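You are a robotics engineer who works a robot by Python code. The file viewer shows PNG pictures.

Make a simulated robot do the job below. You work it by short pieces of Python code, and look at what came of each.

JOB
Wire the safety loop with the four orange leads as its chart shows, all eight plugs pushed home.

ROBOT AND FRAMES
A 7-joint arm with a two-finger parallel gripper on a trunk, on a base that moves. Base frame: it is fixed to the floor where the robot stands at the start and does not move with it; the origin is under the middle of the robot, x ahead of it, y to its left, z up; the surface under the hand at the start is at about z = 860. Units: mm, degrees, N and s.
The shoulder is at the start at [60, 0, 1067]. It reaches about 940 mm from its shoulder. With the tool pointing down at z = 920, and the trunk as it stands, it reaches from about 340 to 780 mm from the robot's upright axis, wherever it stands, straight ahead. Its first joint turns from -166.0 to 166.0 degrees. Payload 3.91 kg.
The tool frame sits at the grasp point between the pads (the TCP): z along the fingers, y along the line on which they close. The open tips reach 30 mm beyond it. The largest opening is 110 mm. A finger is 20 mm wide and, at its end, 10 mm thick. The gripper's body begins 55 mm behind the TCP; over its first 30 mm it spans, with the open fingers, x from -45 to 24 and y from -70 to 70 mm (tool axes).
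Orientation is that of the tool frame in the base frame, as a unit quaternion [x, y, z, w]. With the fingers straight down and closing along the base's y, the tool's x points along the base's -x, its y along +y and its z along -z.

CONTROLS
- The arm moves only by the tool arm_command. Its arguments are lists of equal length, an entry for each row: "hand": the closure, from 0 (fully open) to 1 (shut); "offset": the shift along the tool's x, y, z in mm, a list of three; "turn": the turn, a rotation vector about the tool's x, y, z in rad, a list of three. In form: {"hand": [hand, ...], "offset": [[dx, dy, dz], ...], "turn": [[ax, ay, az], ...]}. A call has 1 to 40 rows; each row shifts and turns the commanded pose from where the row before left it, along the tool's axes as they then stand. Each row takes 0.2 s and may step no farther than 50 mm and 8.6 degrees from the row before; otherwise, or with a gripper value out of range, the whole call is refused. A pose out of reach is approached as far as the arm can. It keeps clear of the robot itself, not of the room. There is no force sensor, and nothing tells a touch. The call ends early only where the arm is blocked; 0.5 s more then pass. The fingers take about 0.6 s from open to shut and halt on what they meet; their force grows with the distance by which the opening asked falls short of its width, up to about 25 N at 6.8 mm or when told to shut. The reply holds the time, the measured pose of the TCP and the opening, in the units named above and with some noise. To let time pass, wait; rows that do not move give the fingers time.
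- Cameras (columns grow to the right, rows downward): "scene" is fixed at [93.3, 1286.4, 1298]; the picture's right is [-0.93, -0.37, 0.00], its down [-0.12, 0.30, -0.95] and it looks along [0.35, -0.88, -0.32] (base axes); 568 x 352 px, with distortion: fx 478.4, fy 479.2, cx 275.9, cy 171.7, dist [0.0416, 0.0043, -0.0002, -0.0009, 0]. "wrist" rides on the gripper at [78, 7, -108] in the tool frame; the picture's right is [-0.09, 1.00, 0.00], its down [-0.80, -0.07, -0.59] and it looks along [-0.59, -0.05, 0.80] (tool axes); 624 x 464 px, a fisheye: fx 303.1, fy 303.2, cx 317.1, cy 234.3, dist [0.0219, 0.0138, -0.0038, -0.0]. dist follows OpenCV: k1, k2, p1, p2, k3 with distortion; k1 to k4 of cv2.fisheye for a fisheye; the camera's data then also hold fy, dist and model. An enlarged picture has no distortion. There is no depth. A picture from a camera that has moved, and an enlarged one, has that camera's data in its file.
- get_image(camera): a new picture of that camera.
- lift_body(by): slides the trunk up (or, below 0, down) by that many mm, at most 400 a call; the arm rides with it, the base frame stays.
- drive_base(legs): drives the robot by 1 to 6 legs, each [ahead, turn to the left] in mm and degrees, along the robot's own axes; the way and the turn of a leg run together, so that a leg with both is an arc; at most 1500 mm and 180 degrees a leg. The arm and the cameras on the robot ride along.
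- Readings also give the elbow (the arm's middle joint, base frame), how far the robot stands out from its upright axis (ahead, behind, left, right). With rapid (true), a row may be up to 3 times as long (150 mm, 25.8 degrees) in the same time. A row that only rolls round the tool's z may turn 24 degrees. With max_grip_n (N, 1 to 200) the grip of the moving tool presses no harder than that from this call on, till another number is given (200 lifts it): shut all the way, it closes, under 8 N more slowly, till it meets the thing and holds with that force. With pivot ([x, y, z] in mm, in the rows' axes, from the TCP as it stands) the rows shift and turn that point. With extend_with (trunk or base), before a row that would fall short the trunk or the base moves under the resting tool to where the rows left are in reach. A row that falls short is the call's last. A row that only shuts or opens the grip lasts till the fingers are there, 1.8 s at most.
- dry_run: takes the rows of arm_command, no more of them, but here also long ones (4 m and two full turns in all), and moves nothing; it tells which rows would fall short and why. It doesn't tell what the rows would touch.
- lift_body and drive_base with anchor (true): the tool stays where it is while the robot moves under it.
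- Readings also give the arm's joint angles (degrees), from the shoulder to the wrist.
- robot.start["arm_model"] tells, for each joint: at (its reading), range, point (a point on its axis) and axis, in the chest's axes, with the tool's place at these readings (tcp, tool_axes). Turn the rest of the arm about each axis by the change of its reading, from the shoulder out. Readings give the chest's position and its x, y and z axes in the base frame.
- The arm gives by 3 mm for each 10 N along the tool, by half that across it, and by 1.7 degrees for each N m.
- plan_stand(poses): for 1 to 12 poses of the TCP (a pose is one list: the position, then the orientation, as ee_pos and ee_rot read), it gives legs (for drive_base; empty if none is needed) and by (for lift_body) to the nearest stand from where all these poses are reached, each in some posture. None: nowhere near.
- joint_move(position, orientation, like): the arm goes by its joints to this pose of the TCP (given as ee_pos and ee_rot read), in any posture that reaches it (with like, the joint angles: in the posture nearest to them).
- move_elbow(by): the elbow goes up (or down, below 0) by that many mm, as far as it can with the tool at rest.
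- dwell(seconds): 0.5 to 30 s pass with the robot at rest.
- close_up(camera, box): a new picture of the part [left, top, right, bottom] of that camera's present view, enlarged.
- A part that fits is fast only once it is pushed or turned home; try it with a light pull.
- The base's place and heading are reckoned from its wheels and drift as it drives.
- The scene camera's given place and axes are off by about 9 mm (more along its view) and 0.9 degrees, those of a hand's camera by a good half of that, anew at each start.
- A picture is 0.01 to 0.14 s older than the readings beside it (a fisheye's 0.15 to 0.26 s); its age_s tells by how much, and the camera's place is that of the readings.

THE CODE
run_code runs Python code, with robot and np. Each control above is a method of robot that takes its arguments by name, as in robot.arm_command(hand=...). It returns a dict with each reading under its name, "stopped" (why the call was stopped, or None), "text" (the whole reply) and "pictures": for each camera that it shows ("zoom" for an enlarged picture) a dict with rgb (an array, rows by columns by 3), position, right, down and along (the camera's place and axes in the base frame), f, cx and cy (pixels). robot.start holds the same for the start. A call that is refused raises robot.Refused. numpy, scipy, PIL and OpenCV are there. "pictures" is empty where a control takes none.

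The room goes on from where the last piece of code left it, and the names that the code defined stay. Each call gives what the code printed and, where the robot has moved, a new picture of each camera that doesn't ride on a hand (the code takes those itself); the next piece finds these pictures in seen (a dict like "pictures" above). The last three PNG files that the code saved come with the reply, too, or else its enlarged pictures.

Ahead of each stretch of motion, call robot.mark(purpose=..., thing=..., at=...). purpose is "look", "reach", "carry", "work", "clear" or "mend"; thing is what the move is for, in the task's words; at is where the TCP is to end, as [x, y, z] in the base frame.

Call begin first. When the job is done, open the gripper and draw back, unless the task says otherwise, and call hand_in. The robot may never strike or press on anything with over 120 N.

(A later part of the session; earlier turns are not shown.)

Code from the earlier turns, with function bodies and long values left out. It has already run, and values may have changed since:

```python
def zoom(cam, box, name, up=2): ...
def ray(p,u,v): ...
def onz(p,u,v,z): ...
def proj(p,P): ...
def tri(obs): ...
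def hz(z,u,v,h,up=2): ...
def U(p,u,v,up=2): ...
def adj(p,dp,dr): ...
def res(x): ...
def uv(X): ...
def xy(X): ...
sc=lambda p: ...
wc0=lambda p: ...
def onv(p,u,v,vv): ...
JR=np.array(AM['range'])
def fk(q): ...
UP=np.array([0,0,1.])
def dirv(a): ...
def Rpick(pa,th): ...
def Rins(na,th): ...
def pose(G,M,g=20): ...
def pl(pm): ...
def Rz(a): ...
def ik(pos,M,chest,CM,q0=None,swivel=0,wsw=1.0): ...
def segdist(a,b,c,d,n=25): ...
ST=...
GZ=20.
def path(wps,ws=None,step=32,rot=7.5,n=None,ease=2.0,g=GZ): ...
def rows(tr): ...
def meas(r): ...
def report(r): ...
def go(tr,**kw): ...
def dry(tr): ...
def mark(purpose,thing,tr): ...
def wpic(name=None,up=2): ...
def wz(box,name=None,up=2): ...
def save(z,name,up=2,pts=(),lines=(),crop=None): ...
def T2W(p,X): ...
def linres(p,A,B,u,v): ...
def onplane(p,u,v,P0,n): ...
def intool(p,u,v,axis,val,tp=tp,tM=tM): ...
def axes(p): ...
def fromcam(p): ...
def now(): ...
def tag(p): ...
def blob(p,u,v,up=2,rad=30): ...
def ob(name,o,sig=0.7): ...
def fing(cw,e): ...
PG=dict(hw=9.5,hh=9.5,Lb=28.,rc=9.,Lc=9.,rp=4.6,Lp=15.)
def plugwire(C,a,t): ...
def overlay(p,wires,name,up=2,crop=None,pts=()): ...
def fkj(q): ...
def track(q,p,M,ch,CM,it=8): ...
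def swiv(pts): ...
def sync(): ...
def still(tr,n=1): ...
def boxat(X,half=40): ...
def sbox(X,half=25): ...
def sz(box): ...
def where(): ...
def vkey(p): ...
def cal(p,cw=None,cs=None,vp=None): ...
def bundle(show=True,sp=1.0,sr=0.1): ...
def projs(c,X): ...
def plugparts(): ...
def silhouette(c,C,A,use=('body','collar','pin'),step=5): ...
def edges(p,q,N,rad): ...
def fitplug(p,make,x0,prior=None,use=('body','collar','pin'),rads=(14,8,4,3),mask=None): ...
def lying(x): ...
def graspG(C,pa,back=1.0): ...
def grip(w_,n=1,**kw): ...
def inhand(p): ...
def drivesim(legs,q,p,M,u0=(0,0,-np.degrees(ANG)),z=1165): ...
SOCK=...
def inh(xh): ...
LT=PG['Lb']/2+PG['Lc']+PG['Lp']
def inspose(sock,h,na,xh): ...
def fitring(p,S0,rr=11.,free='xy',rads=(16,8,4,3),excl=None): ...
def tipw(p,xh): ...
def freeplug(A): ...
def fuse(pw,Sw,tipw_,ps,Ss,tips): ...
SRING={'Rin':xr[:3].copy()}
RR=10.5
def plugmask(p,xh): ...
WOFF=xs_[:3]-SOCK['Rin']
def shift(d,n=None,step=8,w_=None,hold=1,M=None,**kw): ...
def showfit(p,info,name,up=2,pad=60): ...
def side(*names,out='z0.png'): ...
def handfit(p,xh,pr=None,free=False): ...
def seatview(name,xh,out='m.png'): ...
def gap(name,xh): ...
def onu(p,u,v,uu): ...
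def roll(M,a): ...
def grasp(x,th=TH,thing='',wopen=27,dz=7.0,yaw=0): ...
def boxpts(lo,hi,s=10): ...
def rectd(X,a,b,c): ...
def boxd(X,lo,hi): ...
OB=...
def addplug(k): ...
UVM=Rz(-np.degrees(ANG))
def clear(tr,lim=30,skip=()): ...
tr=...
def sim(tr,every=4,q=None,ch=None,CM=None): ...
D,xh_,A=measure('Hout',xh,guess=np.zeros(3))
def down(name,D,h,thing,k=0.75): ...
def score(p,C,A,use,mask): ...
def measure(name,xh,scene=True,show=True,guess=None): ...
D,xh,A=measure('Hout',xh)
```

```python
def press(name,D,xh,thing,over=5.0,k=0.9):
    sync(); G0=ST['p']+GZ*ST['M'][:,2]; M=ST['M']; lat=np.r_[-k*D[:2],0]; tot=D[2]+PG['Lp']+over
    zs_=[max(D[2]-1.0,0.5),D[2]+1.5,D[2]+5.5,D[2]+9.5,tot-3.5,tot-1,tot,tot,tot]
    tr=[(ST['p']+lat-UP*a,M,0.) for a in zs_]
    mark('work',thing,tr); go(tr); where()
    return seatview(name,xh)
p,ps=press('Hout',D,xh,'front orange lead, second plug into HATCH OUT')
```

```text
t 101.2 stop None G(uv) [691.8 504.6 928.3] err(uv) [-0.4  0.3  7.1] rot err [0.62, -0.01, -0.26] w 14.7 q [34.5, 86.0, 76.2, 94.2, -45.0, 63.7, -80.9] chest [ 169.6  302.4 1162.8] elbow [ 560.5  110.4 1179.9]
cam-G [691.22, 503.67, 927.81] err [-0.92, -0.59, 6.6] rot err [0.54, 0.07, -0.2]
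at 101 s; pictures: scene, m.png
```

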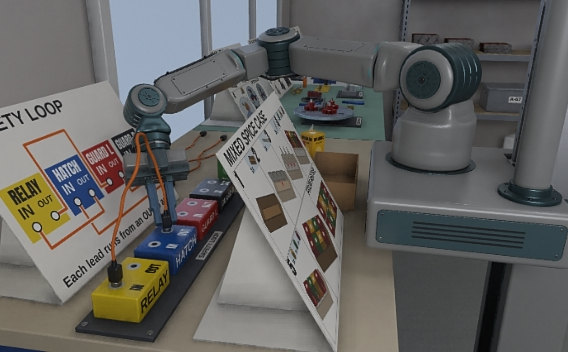

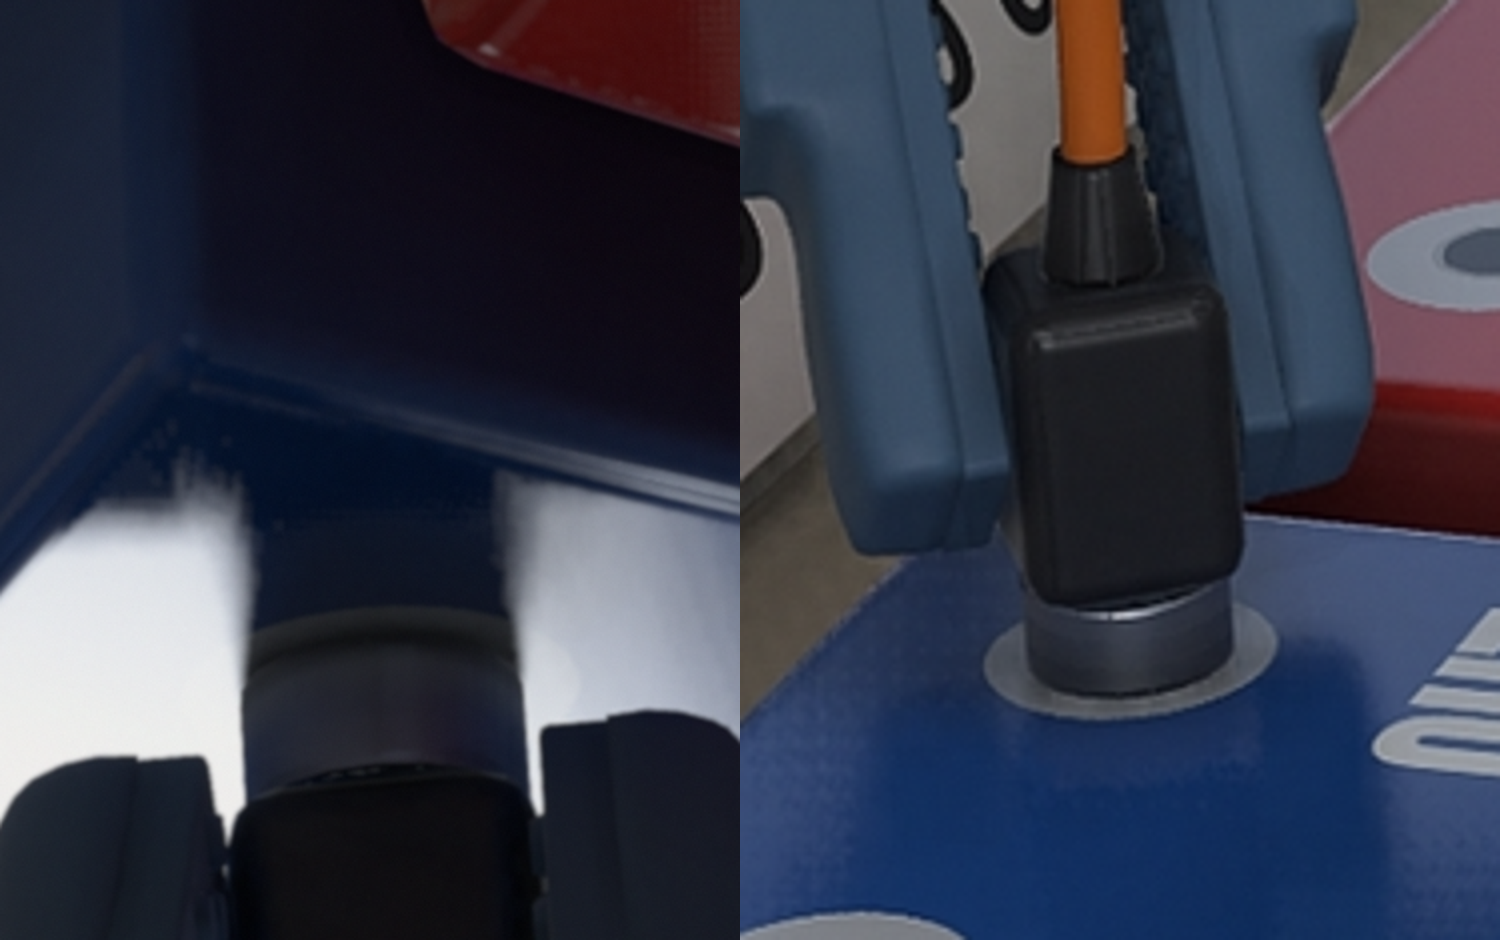

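```python
def pull(name,xh,thing,up=8.0):
    robot.mark(purpose='work',thing=thing,at=[float(a) for a in ST['p']+UP*up])
    shift(UP*up,n=3,hold=2); where(); return seatview(name,xh)
p,ps=pull('Hout',xh,'front orange lead, light pull on the plug in HATCH OUT',8.3)
z=zoom('scene',[60,90,280,340],'z1.png')
```

```text
t 102.3 stop None G(uv) [691.7 504.8 928.4] err(uv) [-0.5  0.8 -0.9] rot err [-0.11, -0.13, -0.06] w 14.7 q [34.5, 85.5, 76.4, 94.7, -45.5, 63.8, -80.0] chest [ 172.1  304.1 1162. ] elbow [ 562.8  111.9 1184.7]
cam-G [690.98, 503.69, 929.55] err [-1.23, -0.39, 0.2] rot err [-0.12, -0.19, -0.17]
at 102 s; pictures: scene, m.png, z1.png
```

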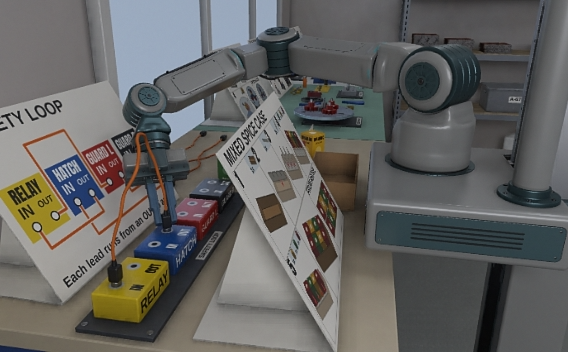

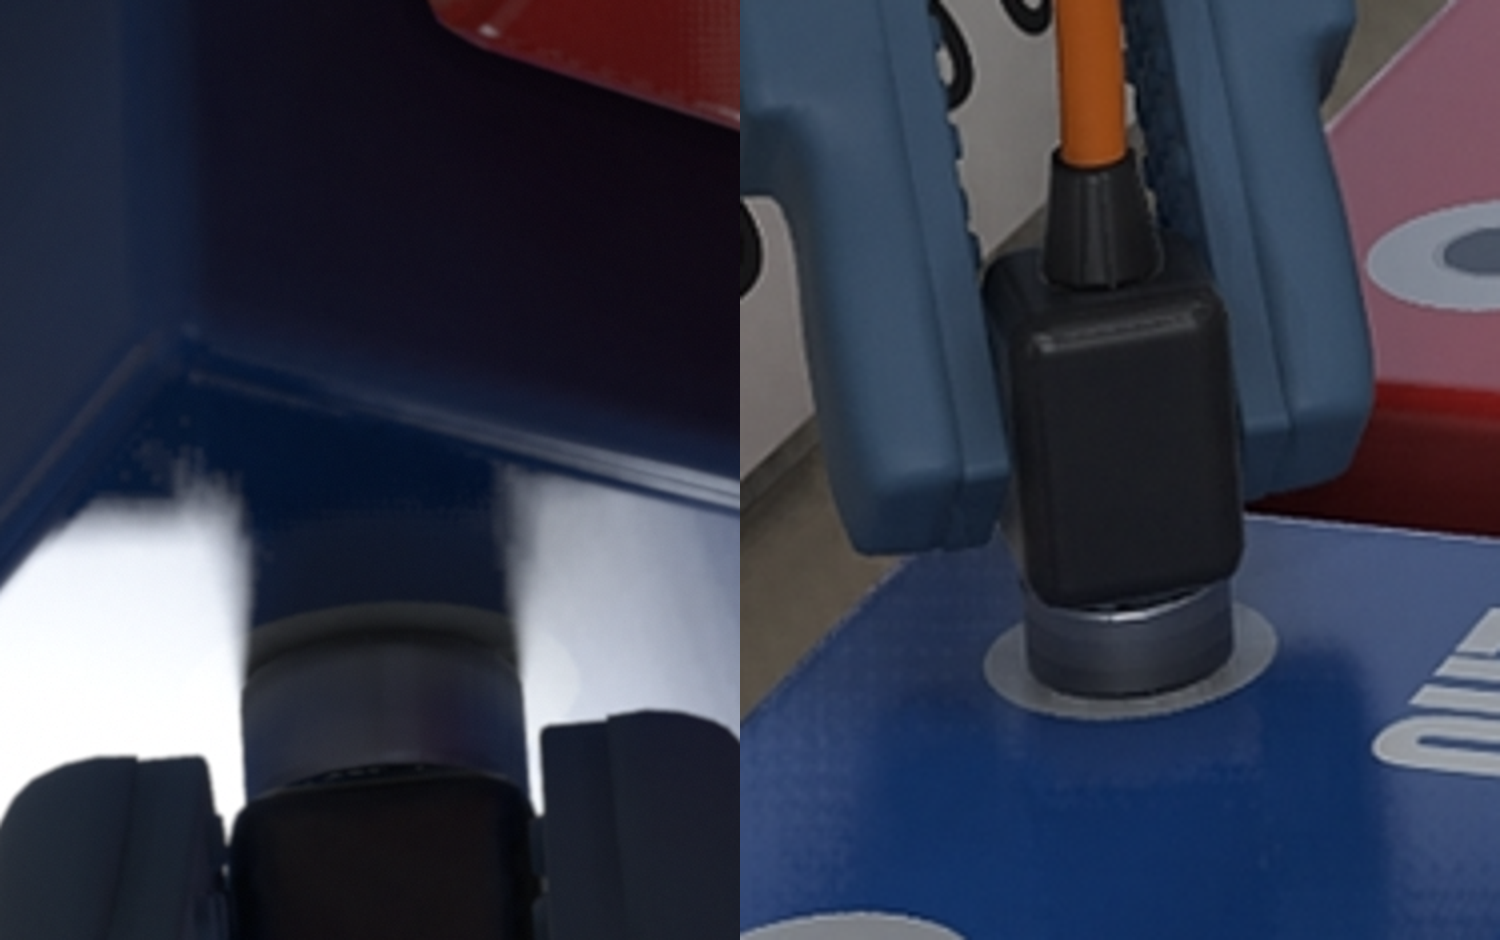

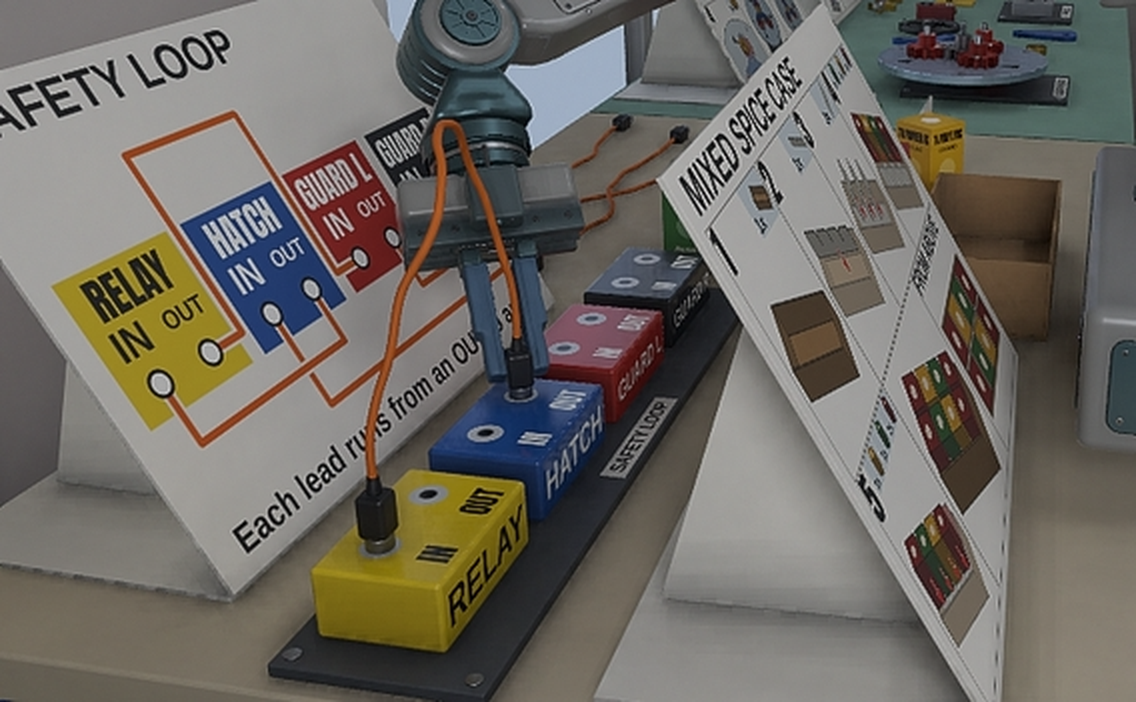

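```python
addplug('Hout'); sync(); G0=ST['p']+GZ*ST['M'][:,2]; M0=ST['M']; TH=55
CA=xy([815.5,196.5,868.1]); paA=87; Gt=graspG(CA,paA)
def leave(G0,M0,d=50): return (G0-d*M0[:,2],M0)
tr=still(path([leave(G0,M0,45),(xy([728,400,1020]),roll(Rins(-68,48),25)),(xy([760,280,1025]),roll(Rins(-88,42),105)),(xy([805,185,960]),roll(Rpick(paA,52),-12)),(Gt+xy([0,-10,27]),Rpick(paA,TH))],ws=[32,32,32,32,32],step=36,rot=8.2),2)
tr=[(p_,M_,32.) for p_,M_,_ in tr]
q=sim(tr,4); clear(tr,40); dry(tr)
print('with elbow raised first')
r=ST['last']; ch=np.array(r['chest position']); CM=Rz(r['robot x, y, heading'][2])
q0,e,pts=ik(ST['p'],ST['M'],ch,CM,q0=r['joint angles'],swivel=20); print(q0,uv(pts[3])); q=sim(tr,8,q=q0)
```

```text
0 G [695. 499. 937.] q [ 35.  85.  77.  94. -45.  65. -80.] e 0.0 d 552 sw 77 elb [ 561.  111. 1187.] wr [ 776.  379. 1109.]
4 G [720. 440. 999.] q [ 41.  80.  80.  92. -38.  71. -75.] e 0.0 d 562 sw 76 elb [ 535.   79. 1224.] wr [ 794.  312. 1169.]
8 G [ 731.  388. 1021.] q [ 49.  73.  77.  94. -30.  65. -52.] e 0.0 d 552 sw 69 elb [ 499.   49. 1262.] wr [ 781.  245. 1187.]
12 G [ 740.  353. 1023.] q [ 52.  69.  72.  95. -23.  61. -32.] e 0.0 d 549 sw 63 elb [ 477.   37. 1286.] wr [ 771.  202. 1187.]
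16 G [ 747.  323. 1024.] q [ 54.  66.  67.  94. -16.  59. -17.] e 0.0 d 553 sw 58 elb [ 463.   33. 1301.] wr [ 767.  165. 1183.]
20 G [ 755.  294. 1025.] q [55. 64. 63. 92. -9. 59. -1.] e 0.0 d 562 sw 53 elb [ 455.   31. 1311.] wr [ 766.  129. 1177.]
24 G [ 768.  256. 1022.] q [55. 63. 57. 88. -2. 60. 15.] e 0.0 d 577 sw 48 elb [ 453.   33. 1318.] wr [ 767.   88. 1171.]
28 G [ 785.  211. 1000.] q [53. 64. 49. 81.  4. 64. 33.] e 0.0 d 605 sw 42 elb [ 463.   36. 1307.] wr [ 777.   41. 1147.]
32 G [805. 185. 960.] q [49. 69. 42. 71. 10. 69. 52.] e 0.0 d 639 sw 39 elb [ 489.   42. 1269.] wr [ 795.    8. 1099.]
36 G [815. 186. 902.] q [45. 77. 38. 63. 12. 71. 59.] e 0.0 d 661 sw 38 elb [ 510.   47. 1216.] wr [ 806.    1. 1031.]
37 G [815. 186. 902.] q [45. 77. 38. 63. 12. 71. 59.] e 0.0 d 661 sw 38 elb [ 510.   47. 1216.] wr [ 806.    1. 1031.]
limit margin [109.  33.  67.  52. 119.  44.  91.] max e 0.0 max step 6.0 arm axis to {'upper-spice': (135, 0), 'fore-loop': (117, 0), 'fore-spice': (115, 0), 'fore-spices': (124, 35)}
clearance {'cam-loop': (29, 0), 'fing-boxes': (15, 0), 'fing-table': (28, 35), 'fing-pHout': (1, 0)}
38 rows: every row is in reach
with elbow raised first
[   8.    54.3   24.7   94.9   20.1   53.7 -129.2] [ 559.1  267.8 1356.1]
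0 G [695. 499. 937.] q [   8.   54.   25.   94.   20.   55. -129.] e 0.0 d 552 sw 20 elb [ 557.  266. 1360.] wr [ 776.  379. 1109.]
8 G [ 731.  388. 1021.] q [  16.   44.   15.   94.   31.   65. -100.] e 0.0 d 552 sw 11 elb [ 511.  229. 1413.] wr [ 781.  245. 1187.]
16 G [ 747.  323. 1024.] q [ 17.  43.   5.  94.  42.  69. -61.] e 0.0 d 553 sw 3 elb [ 507.  218. 1413.] wr [ 767.  165. 1183.]
24 G [ 768.  256. 1022.] q [ 18.  47.  -5.  88.  49.  76. -21.] e 0.0 d 577 sw -3 elb [ 519.  202. 1393.] wr [ 767.   88. 1171.]
32 G [805. 185. 960.] q [ 20.  62. -12.  71.  56.  85.  26.] e 0.0 d 639 sw -11 elb [ 560.  169. 1305.] wr [ 795.    8. 1099.]
37 G [815. 186. 902.] q [ 21.  72. -12.  63.  59.  86.  37.] e 0.0 d 661 sw -11 elb [ 575.  158. 1246.] wr [ 806.    1. 1031.]
limit margin [143.  46. 122.  52. 105.  29.  43.] max e 0.0 max step 6.0 arm axis to {'upper-spice': (136, 35), 'fore-loop': (117, 0), 'fore-spices': (131, 35)}
at 102 s; pictures: scene
```

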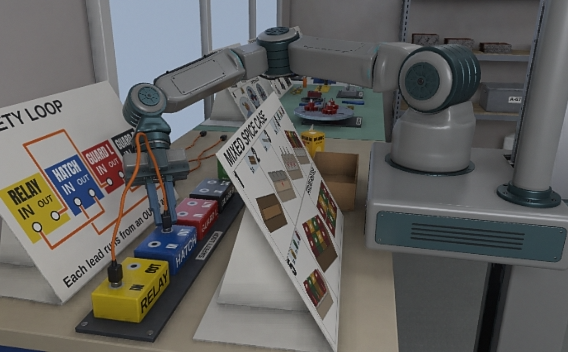

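```python
def release(thing,w_=30.):
    robot.mark(purpose='clear',thing=thing,at=[float(a) for a in ST['p']]); go([(ST['p'],ST['M'],w_)])
def look(C,pa,h=868.1,full=False,name='z0.png'):
    zb=wz(boxat(C+8*dirv(pa),60)); c=uv(C)
    # coarse search, then outline fit
    best=max(((score(zb,*lying([c[0]+a,c[1]+b,h,pa]),('body','collar','pin'),lambda X:X[:,0]>-99),a,b) for a in np.arange(-5,5.1,.5) for b in np.arange(-6,6.1,2)))
    x,info=fitplug(zb,lying,[c[0]+best[1],c[1]+best[2],h,pa],prior=np.array([9,9,.005,10]),rads=(14,8,4,3)); print('plug',x,info['rms']); showfit(zb,info,name,pad=300)
    return x,zb
release('front orange lead, plug in HATCH OUT',32.)
mark('reach','second orange lead, first plug',tr); r=go(tr); where()
x,zb=look(CA,paA)
z=zoom('scene',[60,90,280,340],'z1.png'); wpic('z2.png',2)
```

```text
t 103.0 stop None G(uv) [690.6 503.5 930.4] err(uv) [-0.4 -0.1  0.9] rot err [-0.04, -0.03, 0.1] w 31.8 q [34.5, 85.2, 76.6, 94.9, -45.4, 63.9, -79.8] chest [ 171.6  303.8 1162.4] elbow [ 561.4  114.7 1184.4]
t 110.6 stop None G(uv) [817.4 187.6 901.9] err(uv) [ 2.1  2.  -0.6] rot err [0.2, 0.27, 0.14] w 31.8 q [45.0, 78.3, 38.5, 62.3, 11.8, 70.8, 59.5] chest [ 172.   303.  1165.3] elbow [ 508.6   46.  1214. ]
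cam-G [815.27, 186.66, 899.92] err [-0.11, 1.11, -2.54] rot err [0.24, 0.15, 0.12]
plug [813.7 195.4 868.1  86.6] 0.7002258954988274
at 111 s; pictures: scene, z0.png, z1.png, z2.png
```

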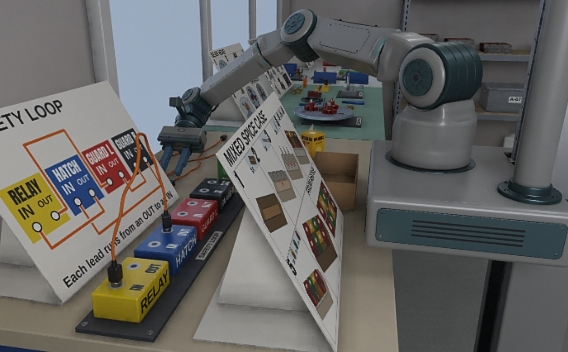

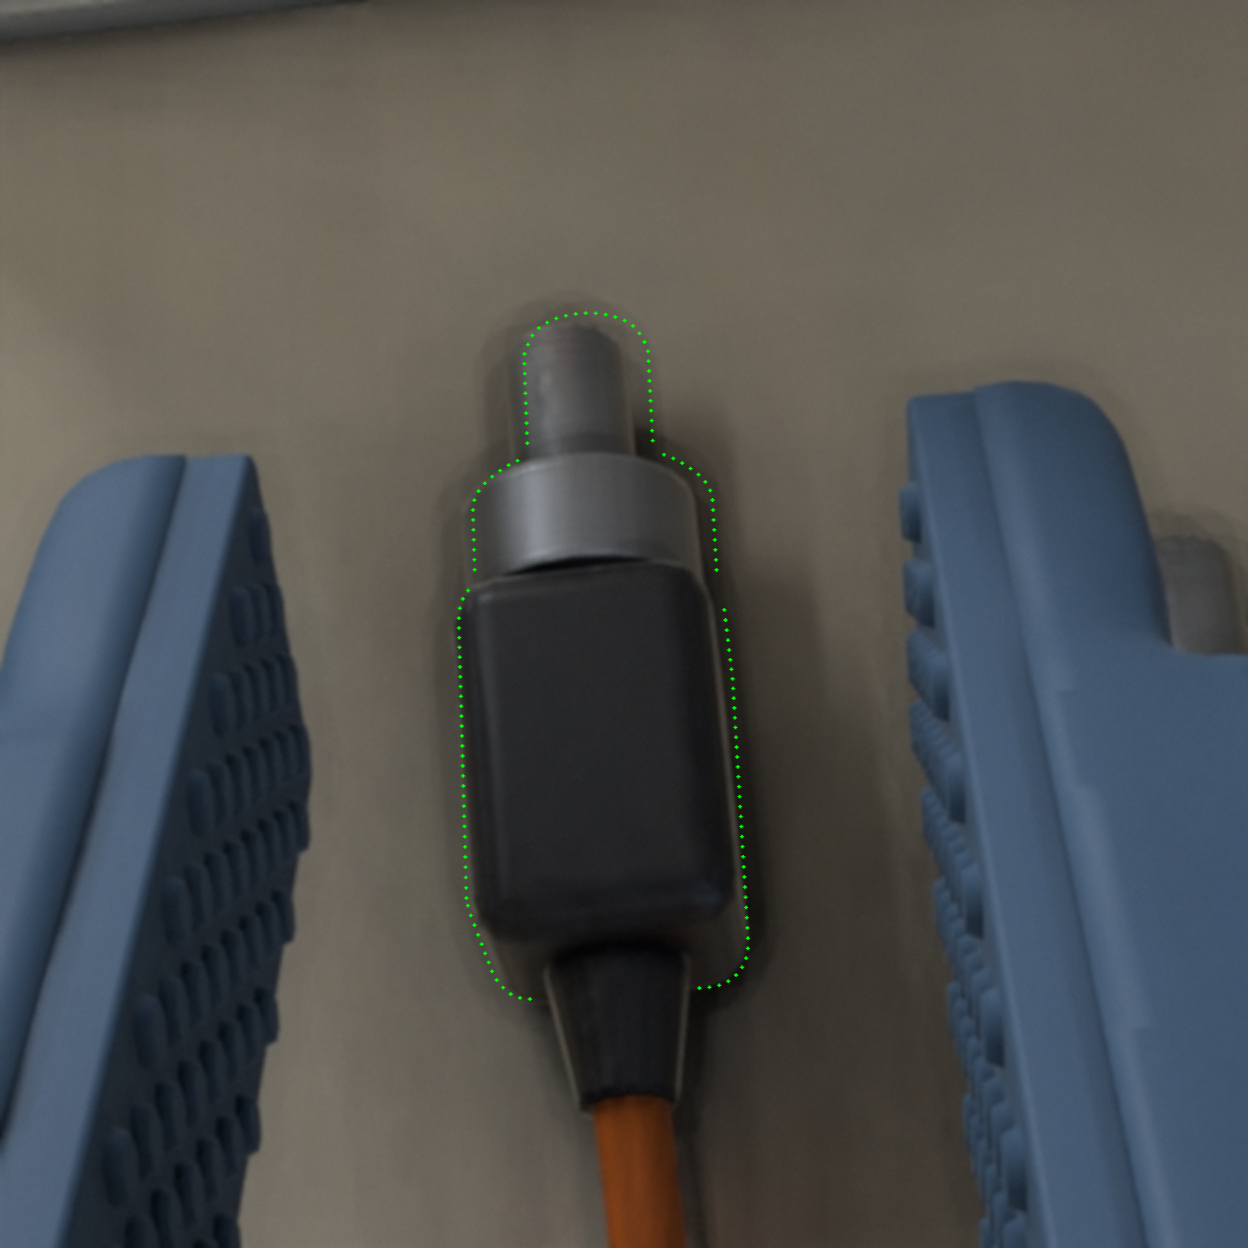

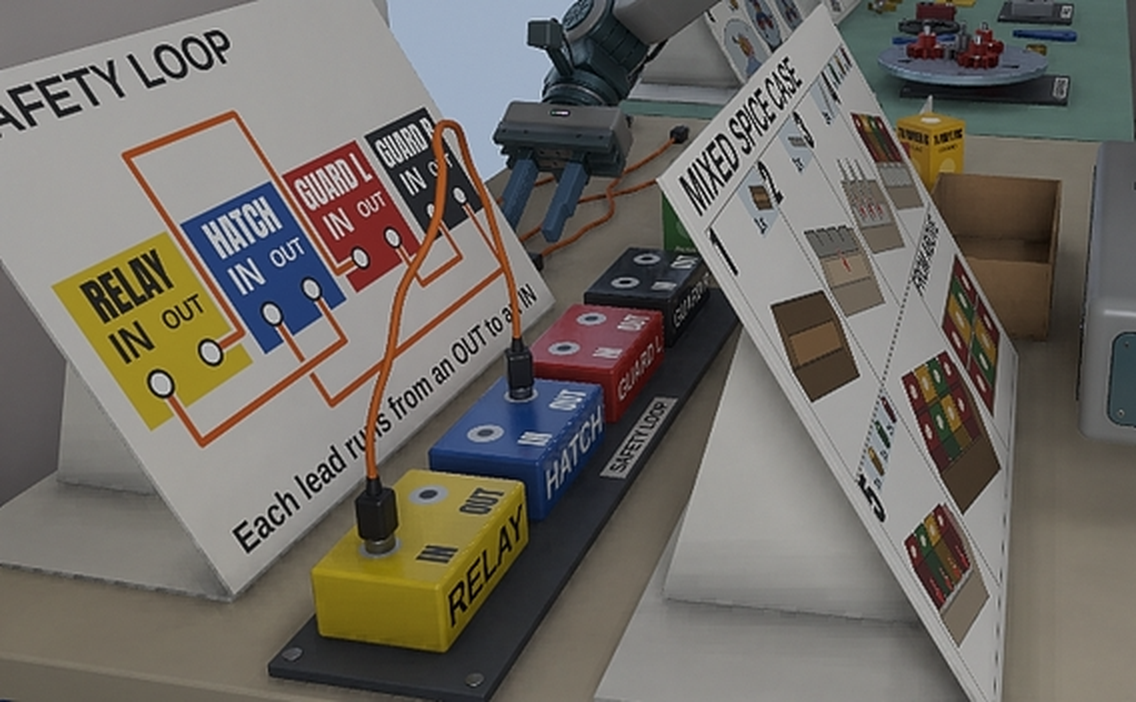

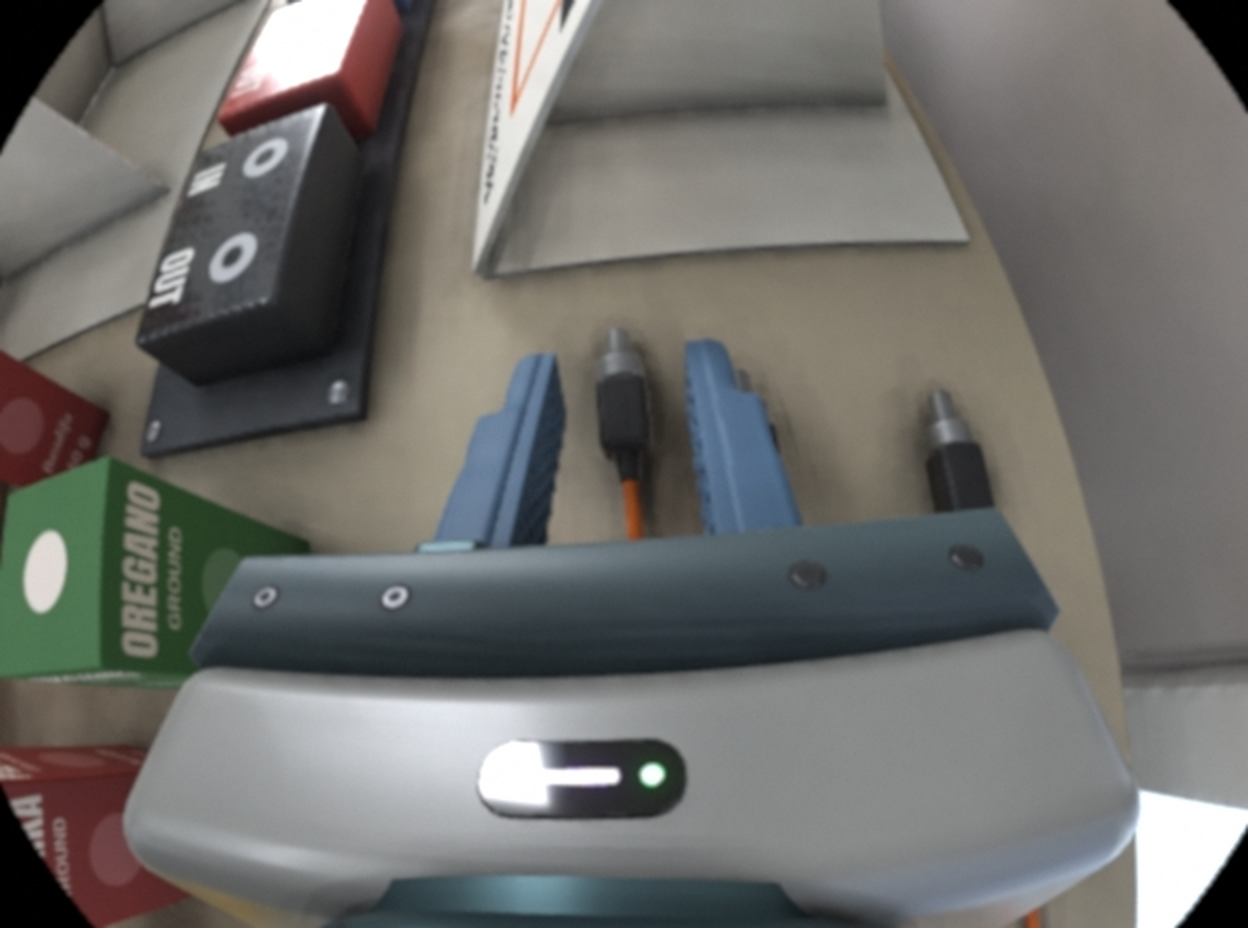

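```python
for x0 in ([813.2,196,866.5,88.5],[813.2,196.5,865.5,89],[813.3,195.5,868,88.5]):
    x2,info=fitplug(zb,lying,x0,prior=np.array([9,9,.2,10]),rads=(5,3,3)); print(x2,info['rms'])
showfit(zb,info,'z0.png',pad=80)
zg=wz([60,30,200,200],'z1.png')
for k in ('GRout','GRin'):
    xz,i_=fitring(zg,SOCK[k],rr=RR,free='xyz',rads=(10,6,3)); print(k,uv(xz[:3]),i_['rms'])
for k in ('GRout','GRin','GLout','Rout'):
    ps=sz(sbox(SOCK[k]+UP*15,29)); xr,i4=fitring(ps,SOCK[k],rr=RR,rads=(8,4,3)); SRING[k]=xr[:3].copy(); print(k,uv(xr[:3]).round(2).tolist(),i4['rms'])
zc_=wz([420,160,530,270]); xC,iC=fitplug(zc_,lying,[915,160,866.5,87],prior=np.array([9,9,.005,10]),rads=(24,12,6,3)); print('C',xC); showfit(zc_,iC,'z2.png')
```

```text
[813.4 197.3 863.7  88.9] 0.2272898470427357
[813.4 197.3 863.8  89. ] 0.23663725609801353
[813.4 197.3 863.8  89. ] 0.24701263995770642
GRout [684.7 261.8 905.9] 0.008230591798669626
GRin [684.8 313.7 905.8] 0.006406113773221617
GRout [684.92, 261.04, 907.8] 0.007680444893633901
GRin [685.0, 312.57, 907.8] 0.009373855747859844
GLout [684.87, 384.61, 907.8] 0.006723036869006742
Rout [684.59, 632.45, 907.8] 0.012978522536343032
C [913.2 160.9 866.5  86.6]
at 111 s; pictures: z0.png, z1.png, z2.png
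```

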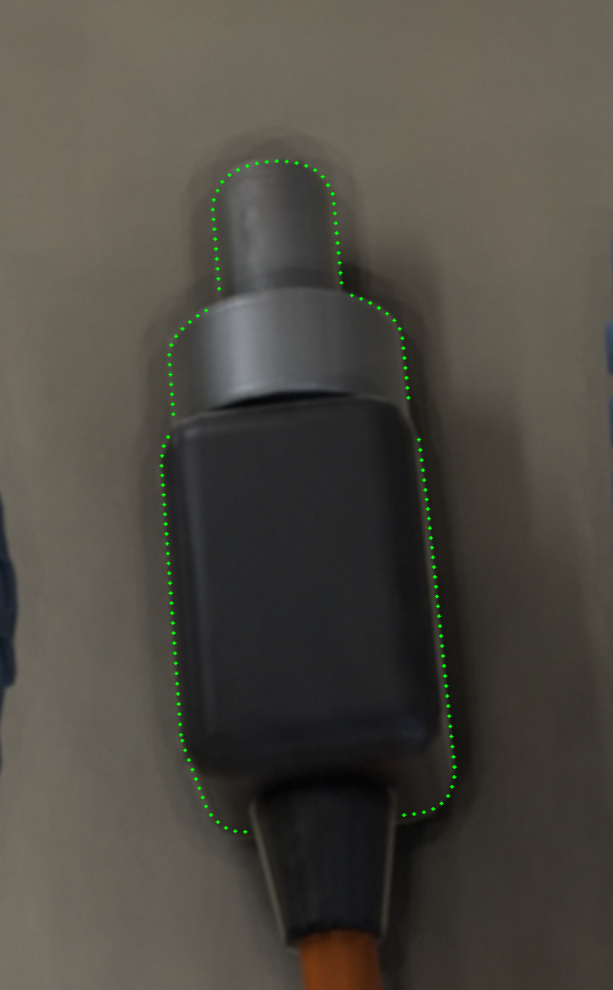

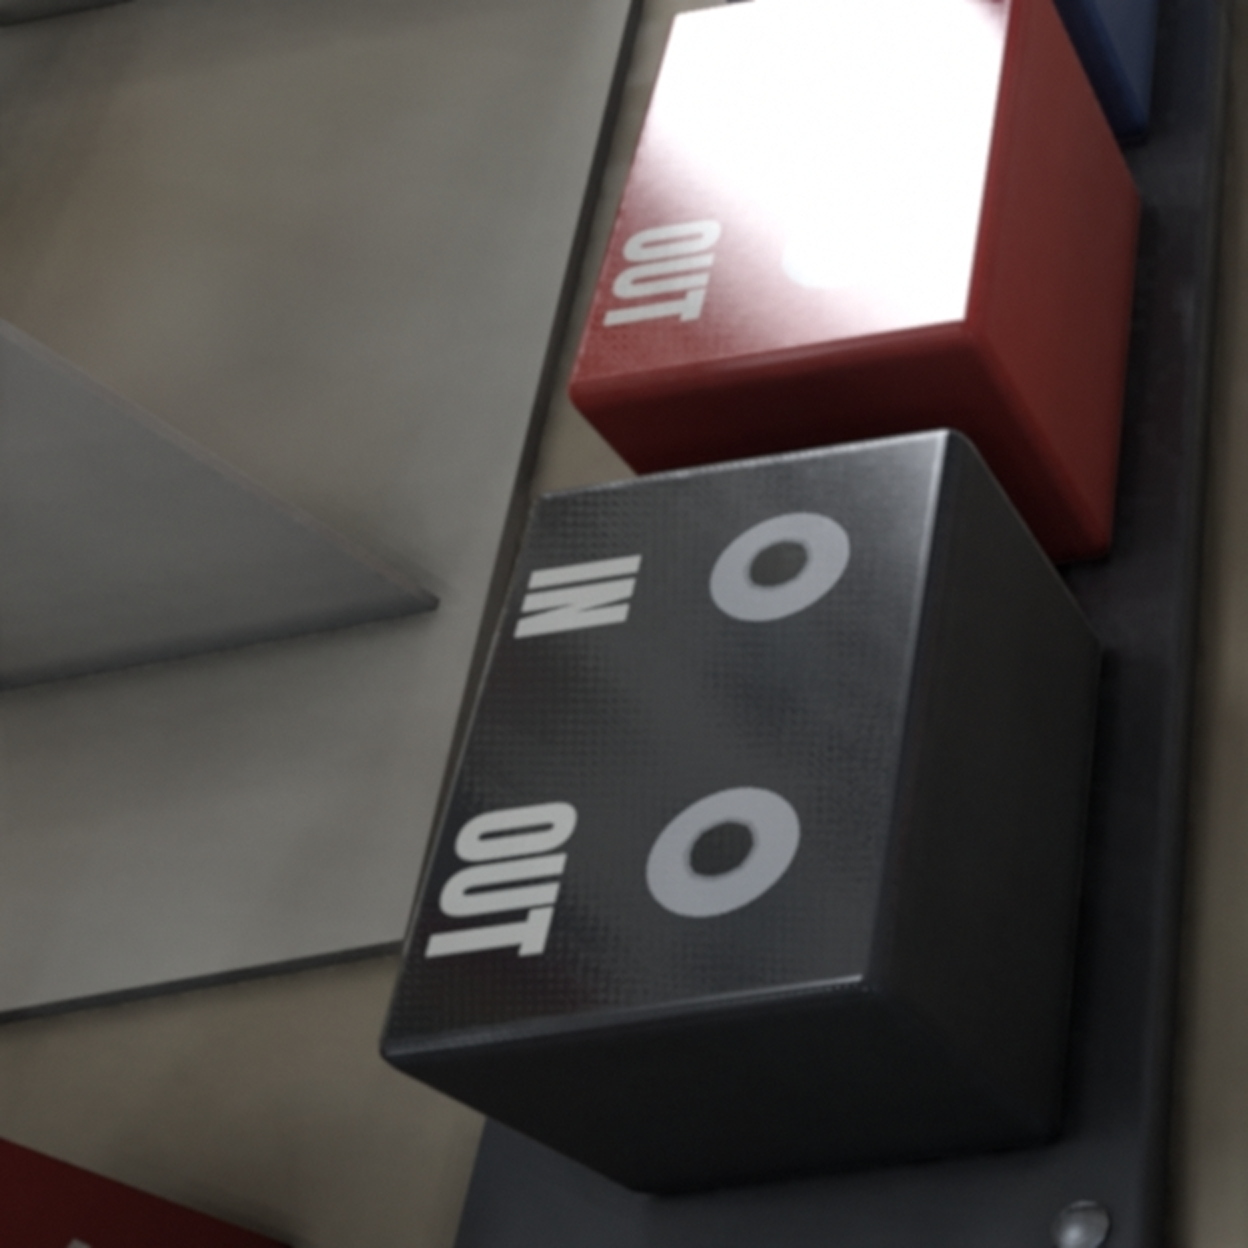

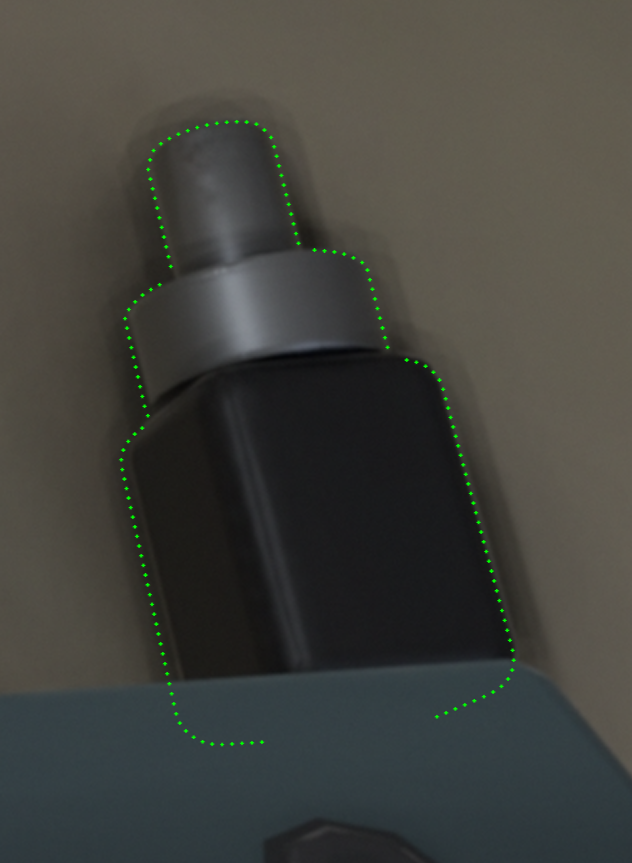

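```python
def grasp(x,th,thing='',wopen=26,dz=7.0,yaw=0,ztrue=None):
    sync(); C=xy(x[:3]); Gt=np.array(C)-1.5*dirv(x[3])+UP*dz
    ee0=meas(ST['last'])[0]; cm0=ST['p'].copy()
    tr=path([(Gt,Rpick(x[3]+yaw,th))],ws=[wopen],step=10,ease=1.5)
    tr=[(a,b,min(c,wopen+2)) for a,b,c in tr]
    mark('reach',thing,tr); go(tr+[(tr[-1][0],tr[-1][1],wopen)]+[(tr[-1][0],tr[-1][1],0.)]*3); p,M=where()
    # displacement by the mean of three estimates
    pm=cm0+((p-cm0)+(meas(ST['last'])[0]-ee0)+(ST['p']-cm0))/3
    zh=wz([255,95,365,205]); c0=M.T@(C-pm); pitch=np.degrees(np.arccos(-M[2,2]))
    xh,info=handfit(zh,[c0[0],0,c0[2],pitch-.3,0,0])
    print('expected',c0.round(2).tolist(),'in hand',xh.round(2).tolist(),info['rms']); showfit(zh,info,'g.png',pad=250)
    return xh
xh=grasp(np.array([813.4,196.5,866.2,89.]),TH,'second orange lead, first plug',wopen=24)
```

```text
t 112.8 stop None G(uv) [814.6 195.  876.5] err(uv) [ 1.2 -0.   3.3] rot err [0.0, 0.15, -0.01] w 15.1 q [43.5, 81.0, 37.6, 60.3, 10.9, 71.1, 57.7] chest [ 172.   303.  1165.3] elbow [ 519.7   53.6 1194.4]
cam-G [815.42, 194.41, 874.97] err [2.05, -0.6, 1.74] rot err [0.09, 0.13, -0.08]
expected [-5.47, -0.35, 26.25] in hand [-5.57, 0.38, 26.11, 54.79, 1.3, 0.0] 0.2883213904741318
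at 113 s; pictures: scene, g.png
```

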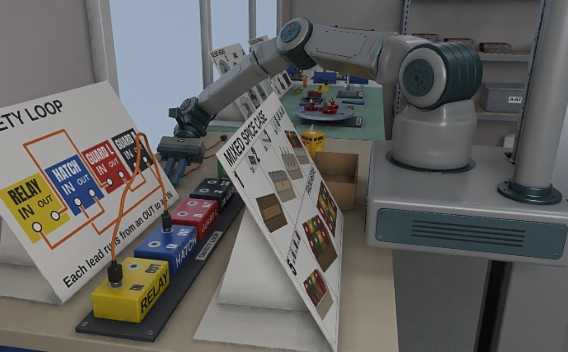

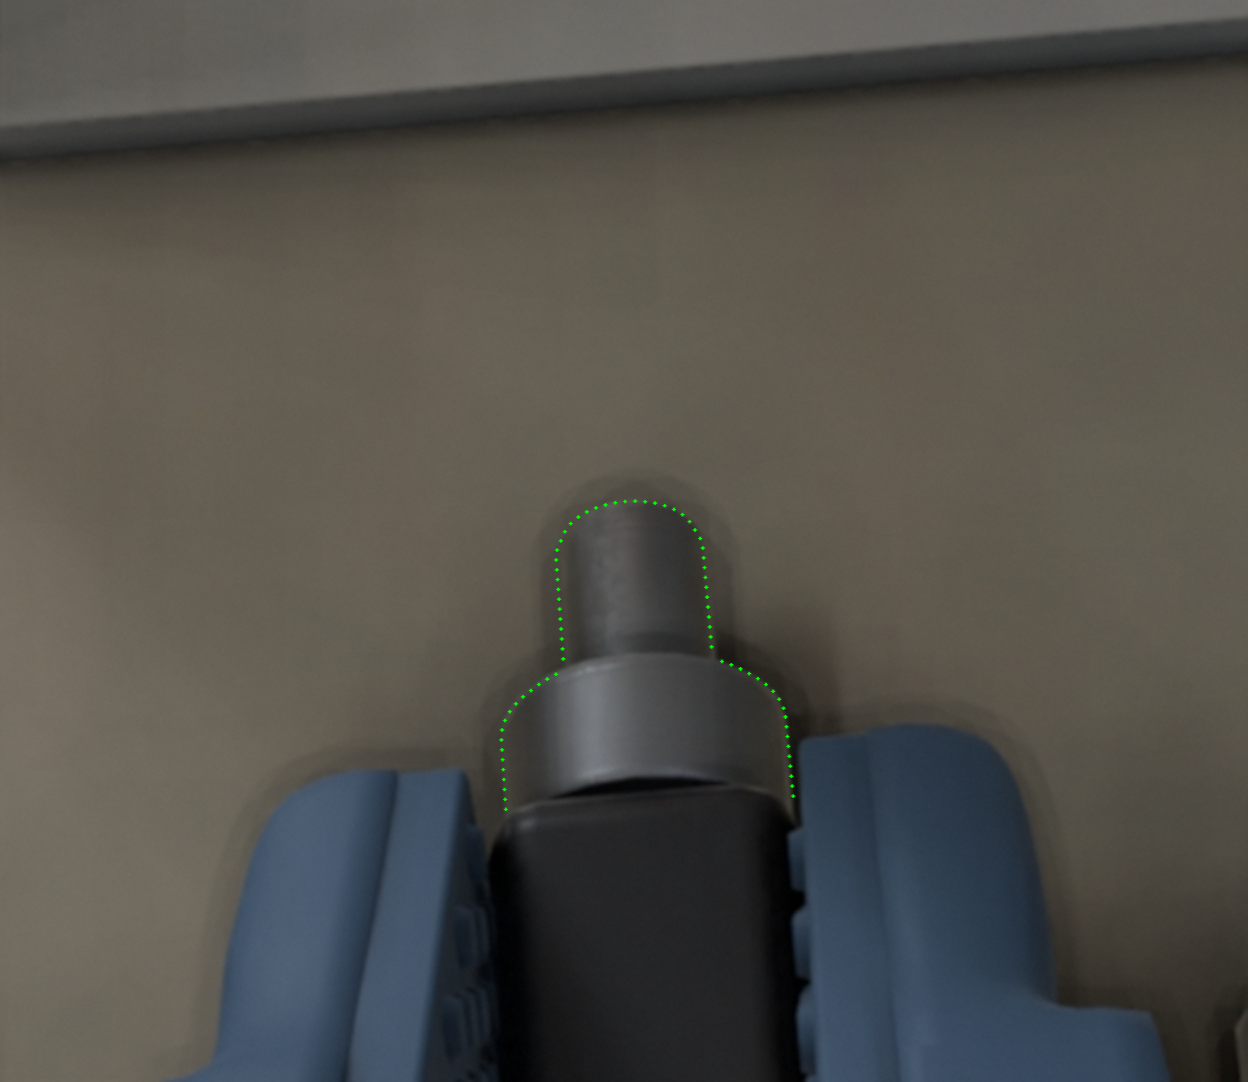

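```python
xh[1]=0.05; xh[4]=0
sync(); G0=ST['p']+GZ*ST['M'][:,2]
tr=still(path([(G0+xy([-3,2,45]),Rpick(90,52)),(xy([765,225,1005]),Rpick(95,22)),(xy([705,257,995]),Rpick(95,-20)),inspose(SOCK['GRout'],15,92,xh)],step=24,rot=6.5,ease=3),2)
sim(tr,5); clear(tr,45); dry(tr)
```

```text
0 G [815. 194. 880.] q [44. 80. 38. 61. 11. 71. 58.] e 0.0 d 668 sw 38 elb [ 519.   53. 1200.] wr [ 813.   11. 1010.]
5 G [790. 210. 979.] q [42. 59. 35. 80.  6. 63. 65.] e 0.0 d 610 sw 30 elb [ 495.   85. 1338.] wr [ 796.   71. 1156.]
10 G [ 741.  238. 1004.] q [ 24.  37.  22. 102. -12.  46.  85.] e 0.0 d 521 sw 13 elb [ 469.  205. 1449.] wr [ 743.  221. 1228.]
15 G [698. 261. 988.] q [ -7.  33.   1. 114. -40.  42. 125.] e 0.0 d 464 sw 1 elb [ 469.  326. 1463.] wr [ 692.  355. 1192.]
20 G [685. 268. 956.] q [-17.  39.  -5. 115. -48.  44. 140.] e 0.0 d 459 sw -3 elb [ 492.  374. 1436.] wr [ 680.  398. 1139.]
limit margin [120.  38. 109.  32. 116.  44.  32.] max e 0.0 max step 9.0 arm axis to {'fore-spice': (130, 19), 'fore-green': (140, 0), 'fore-spices': (111, 0)}
clearance {'body-table': (28, 0), 'fing-loop': (42, 5), 'fing-boxes': (34, 18), 'fing-table': (6, 0)}
21 rows: every row is in reach
at 113 s; pictures: scene
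```

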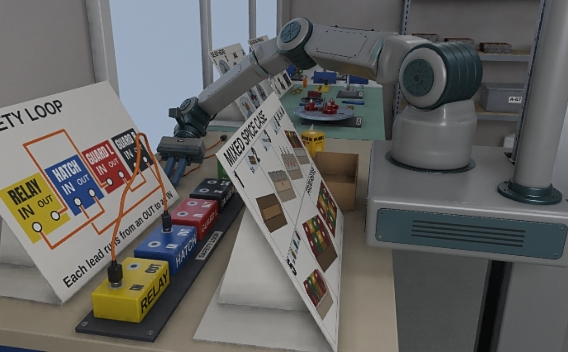

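```python
mark('carry','second orange lead, first plug to GUARD R OUT',tr); r=go(tr); where()
z=zoom('scene',[100,90,290,250],'z1.png')
D,xh,A=measure('GRout',xh,guess=np.zeros(3))
```

```text
t 117.1 stop None G(uv) [684.2 267.2 956.7] err(uv) [-0.8 -0.9  1. ] rot err [-0.09, -0.4, 0.42] w 15.1 q [-17.1, 38.8, -5.3, 115.0, -48.8, 44.0, 140.8] chest [ 171.5  302.3 1164.2] elbow [ 488.2  372.4 1438.1]
cam-G [684.85, 266.4, 957.51] err [-0.13, -1.64, 1.81] rot err [-0.12, -0.35, 0.56]
hand [-5.45, -0.06, 26.27, 54.79, -0.06, 0.0] axis [0.4, -0.1] D wrist [-0.92, -1.22, 16.66] by size [-0.93, -2.5, 15.64] rms 0.41 0.50
fused [-0.95, -2.05, 16.07] t0 -1.8 t -0.6 res 0.5 rms 0.38
at 117 s; pictures: scene, z1.png, m.png
```

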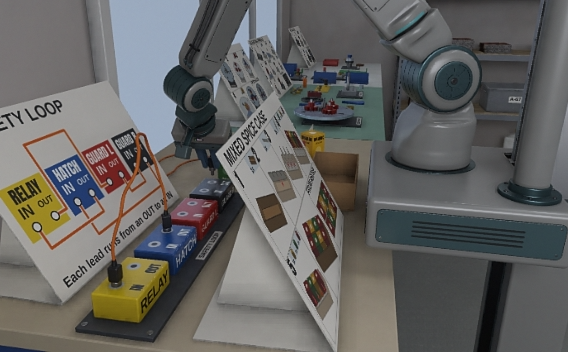

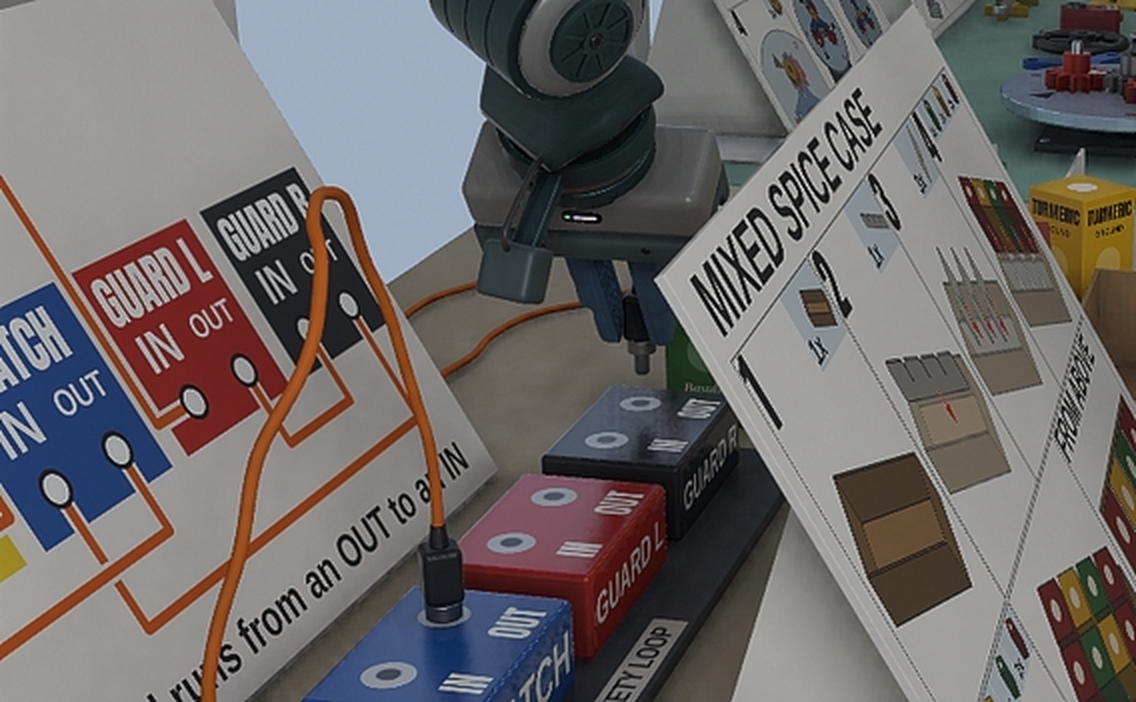

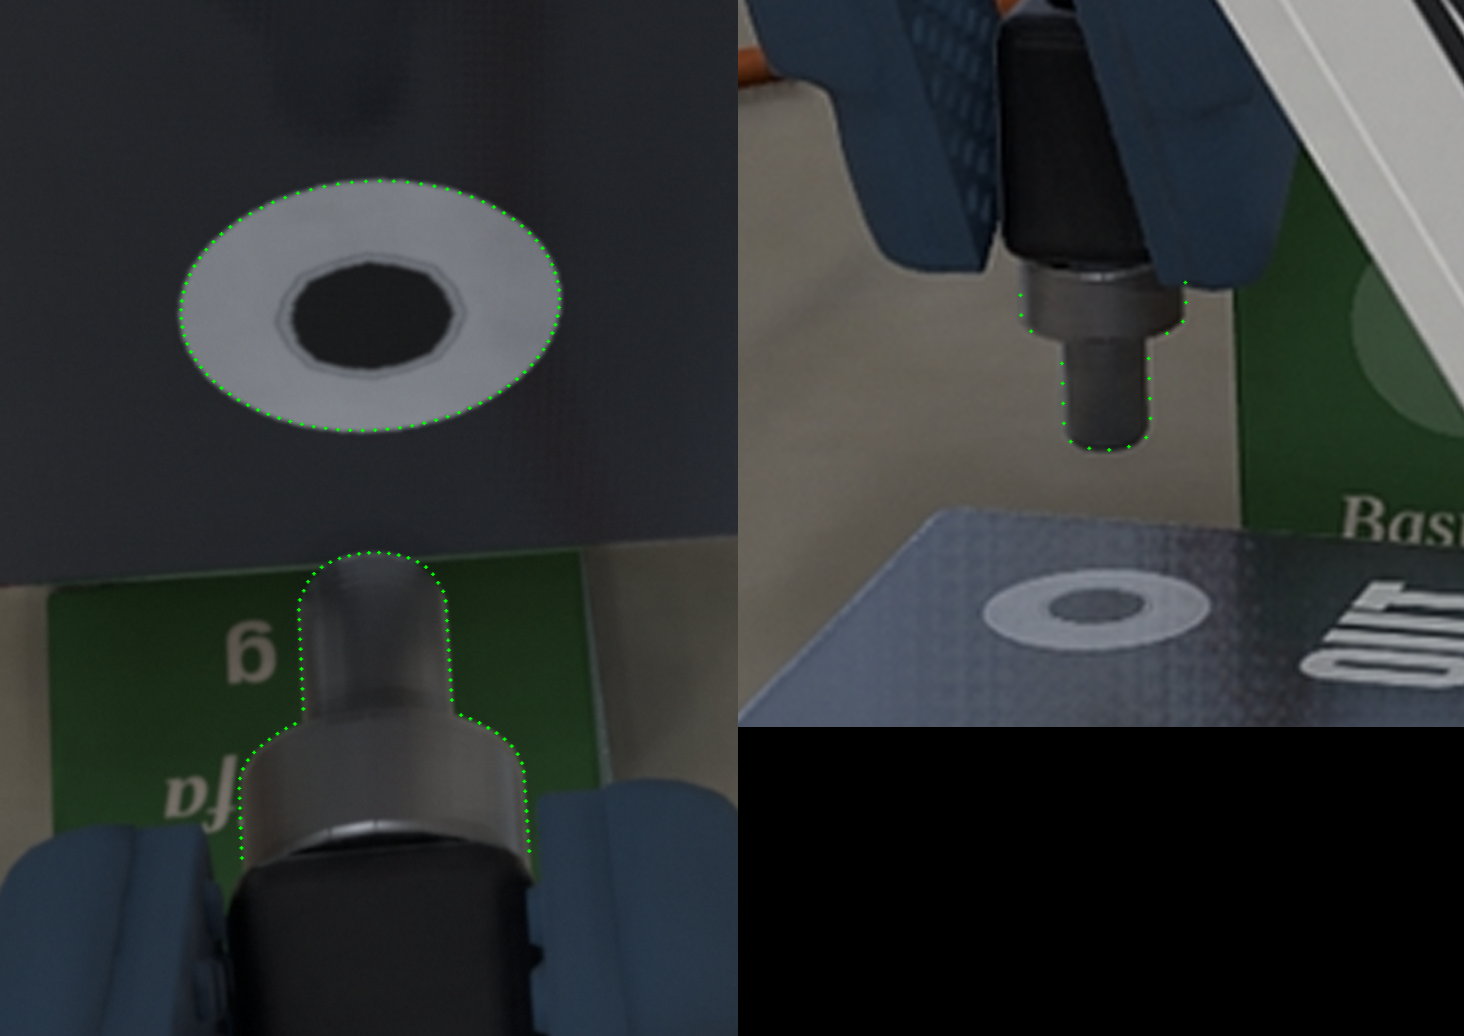

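```python
down('GRout',D,2.5,'second orange lead, first plug to GUARD R OUT',k=.85)
D,xh,A=measure('GRout',xh)
```

```text
t 118.4 stop None G(uv) [685.5 269.2 942.9] err(uv) [-0.1  1.  -1. ] rot err [0.16, 0.01, -0.18] w 15.1 q [-17.7, 40.6, -5.6, 114.6, -49.2, 42.9, 142.1] chest [ 171.5  302.3 1164.2] elbow [ 497.7  380.9 1428.3]
cam-G [683.34, 269.05, 942.44] err [-2.34, 0.88, -1.48] rot err [0.11, -0.17, -0.11]
hand [-5.47, -0.04, 26.24, 54.79, -0.05, 0.0] axis [0.6, -0.0] D wrist [-0.6, -0.78, 1.61] by size [-0.59, 0.26, 2.36] rms 0.39 0.49
fused [-0.6, 0.63, 2.64] t0 1.2 t 1.1 res 0.9 rms 0.29
at 118 s; pictures: scene, m.png
```

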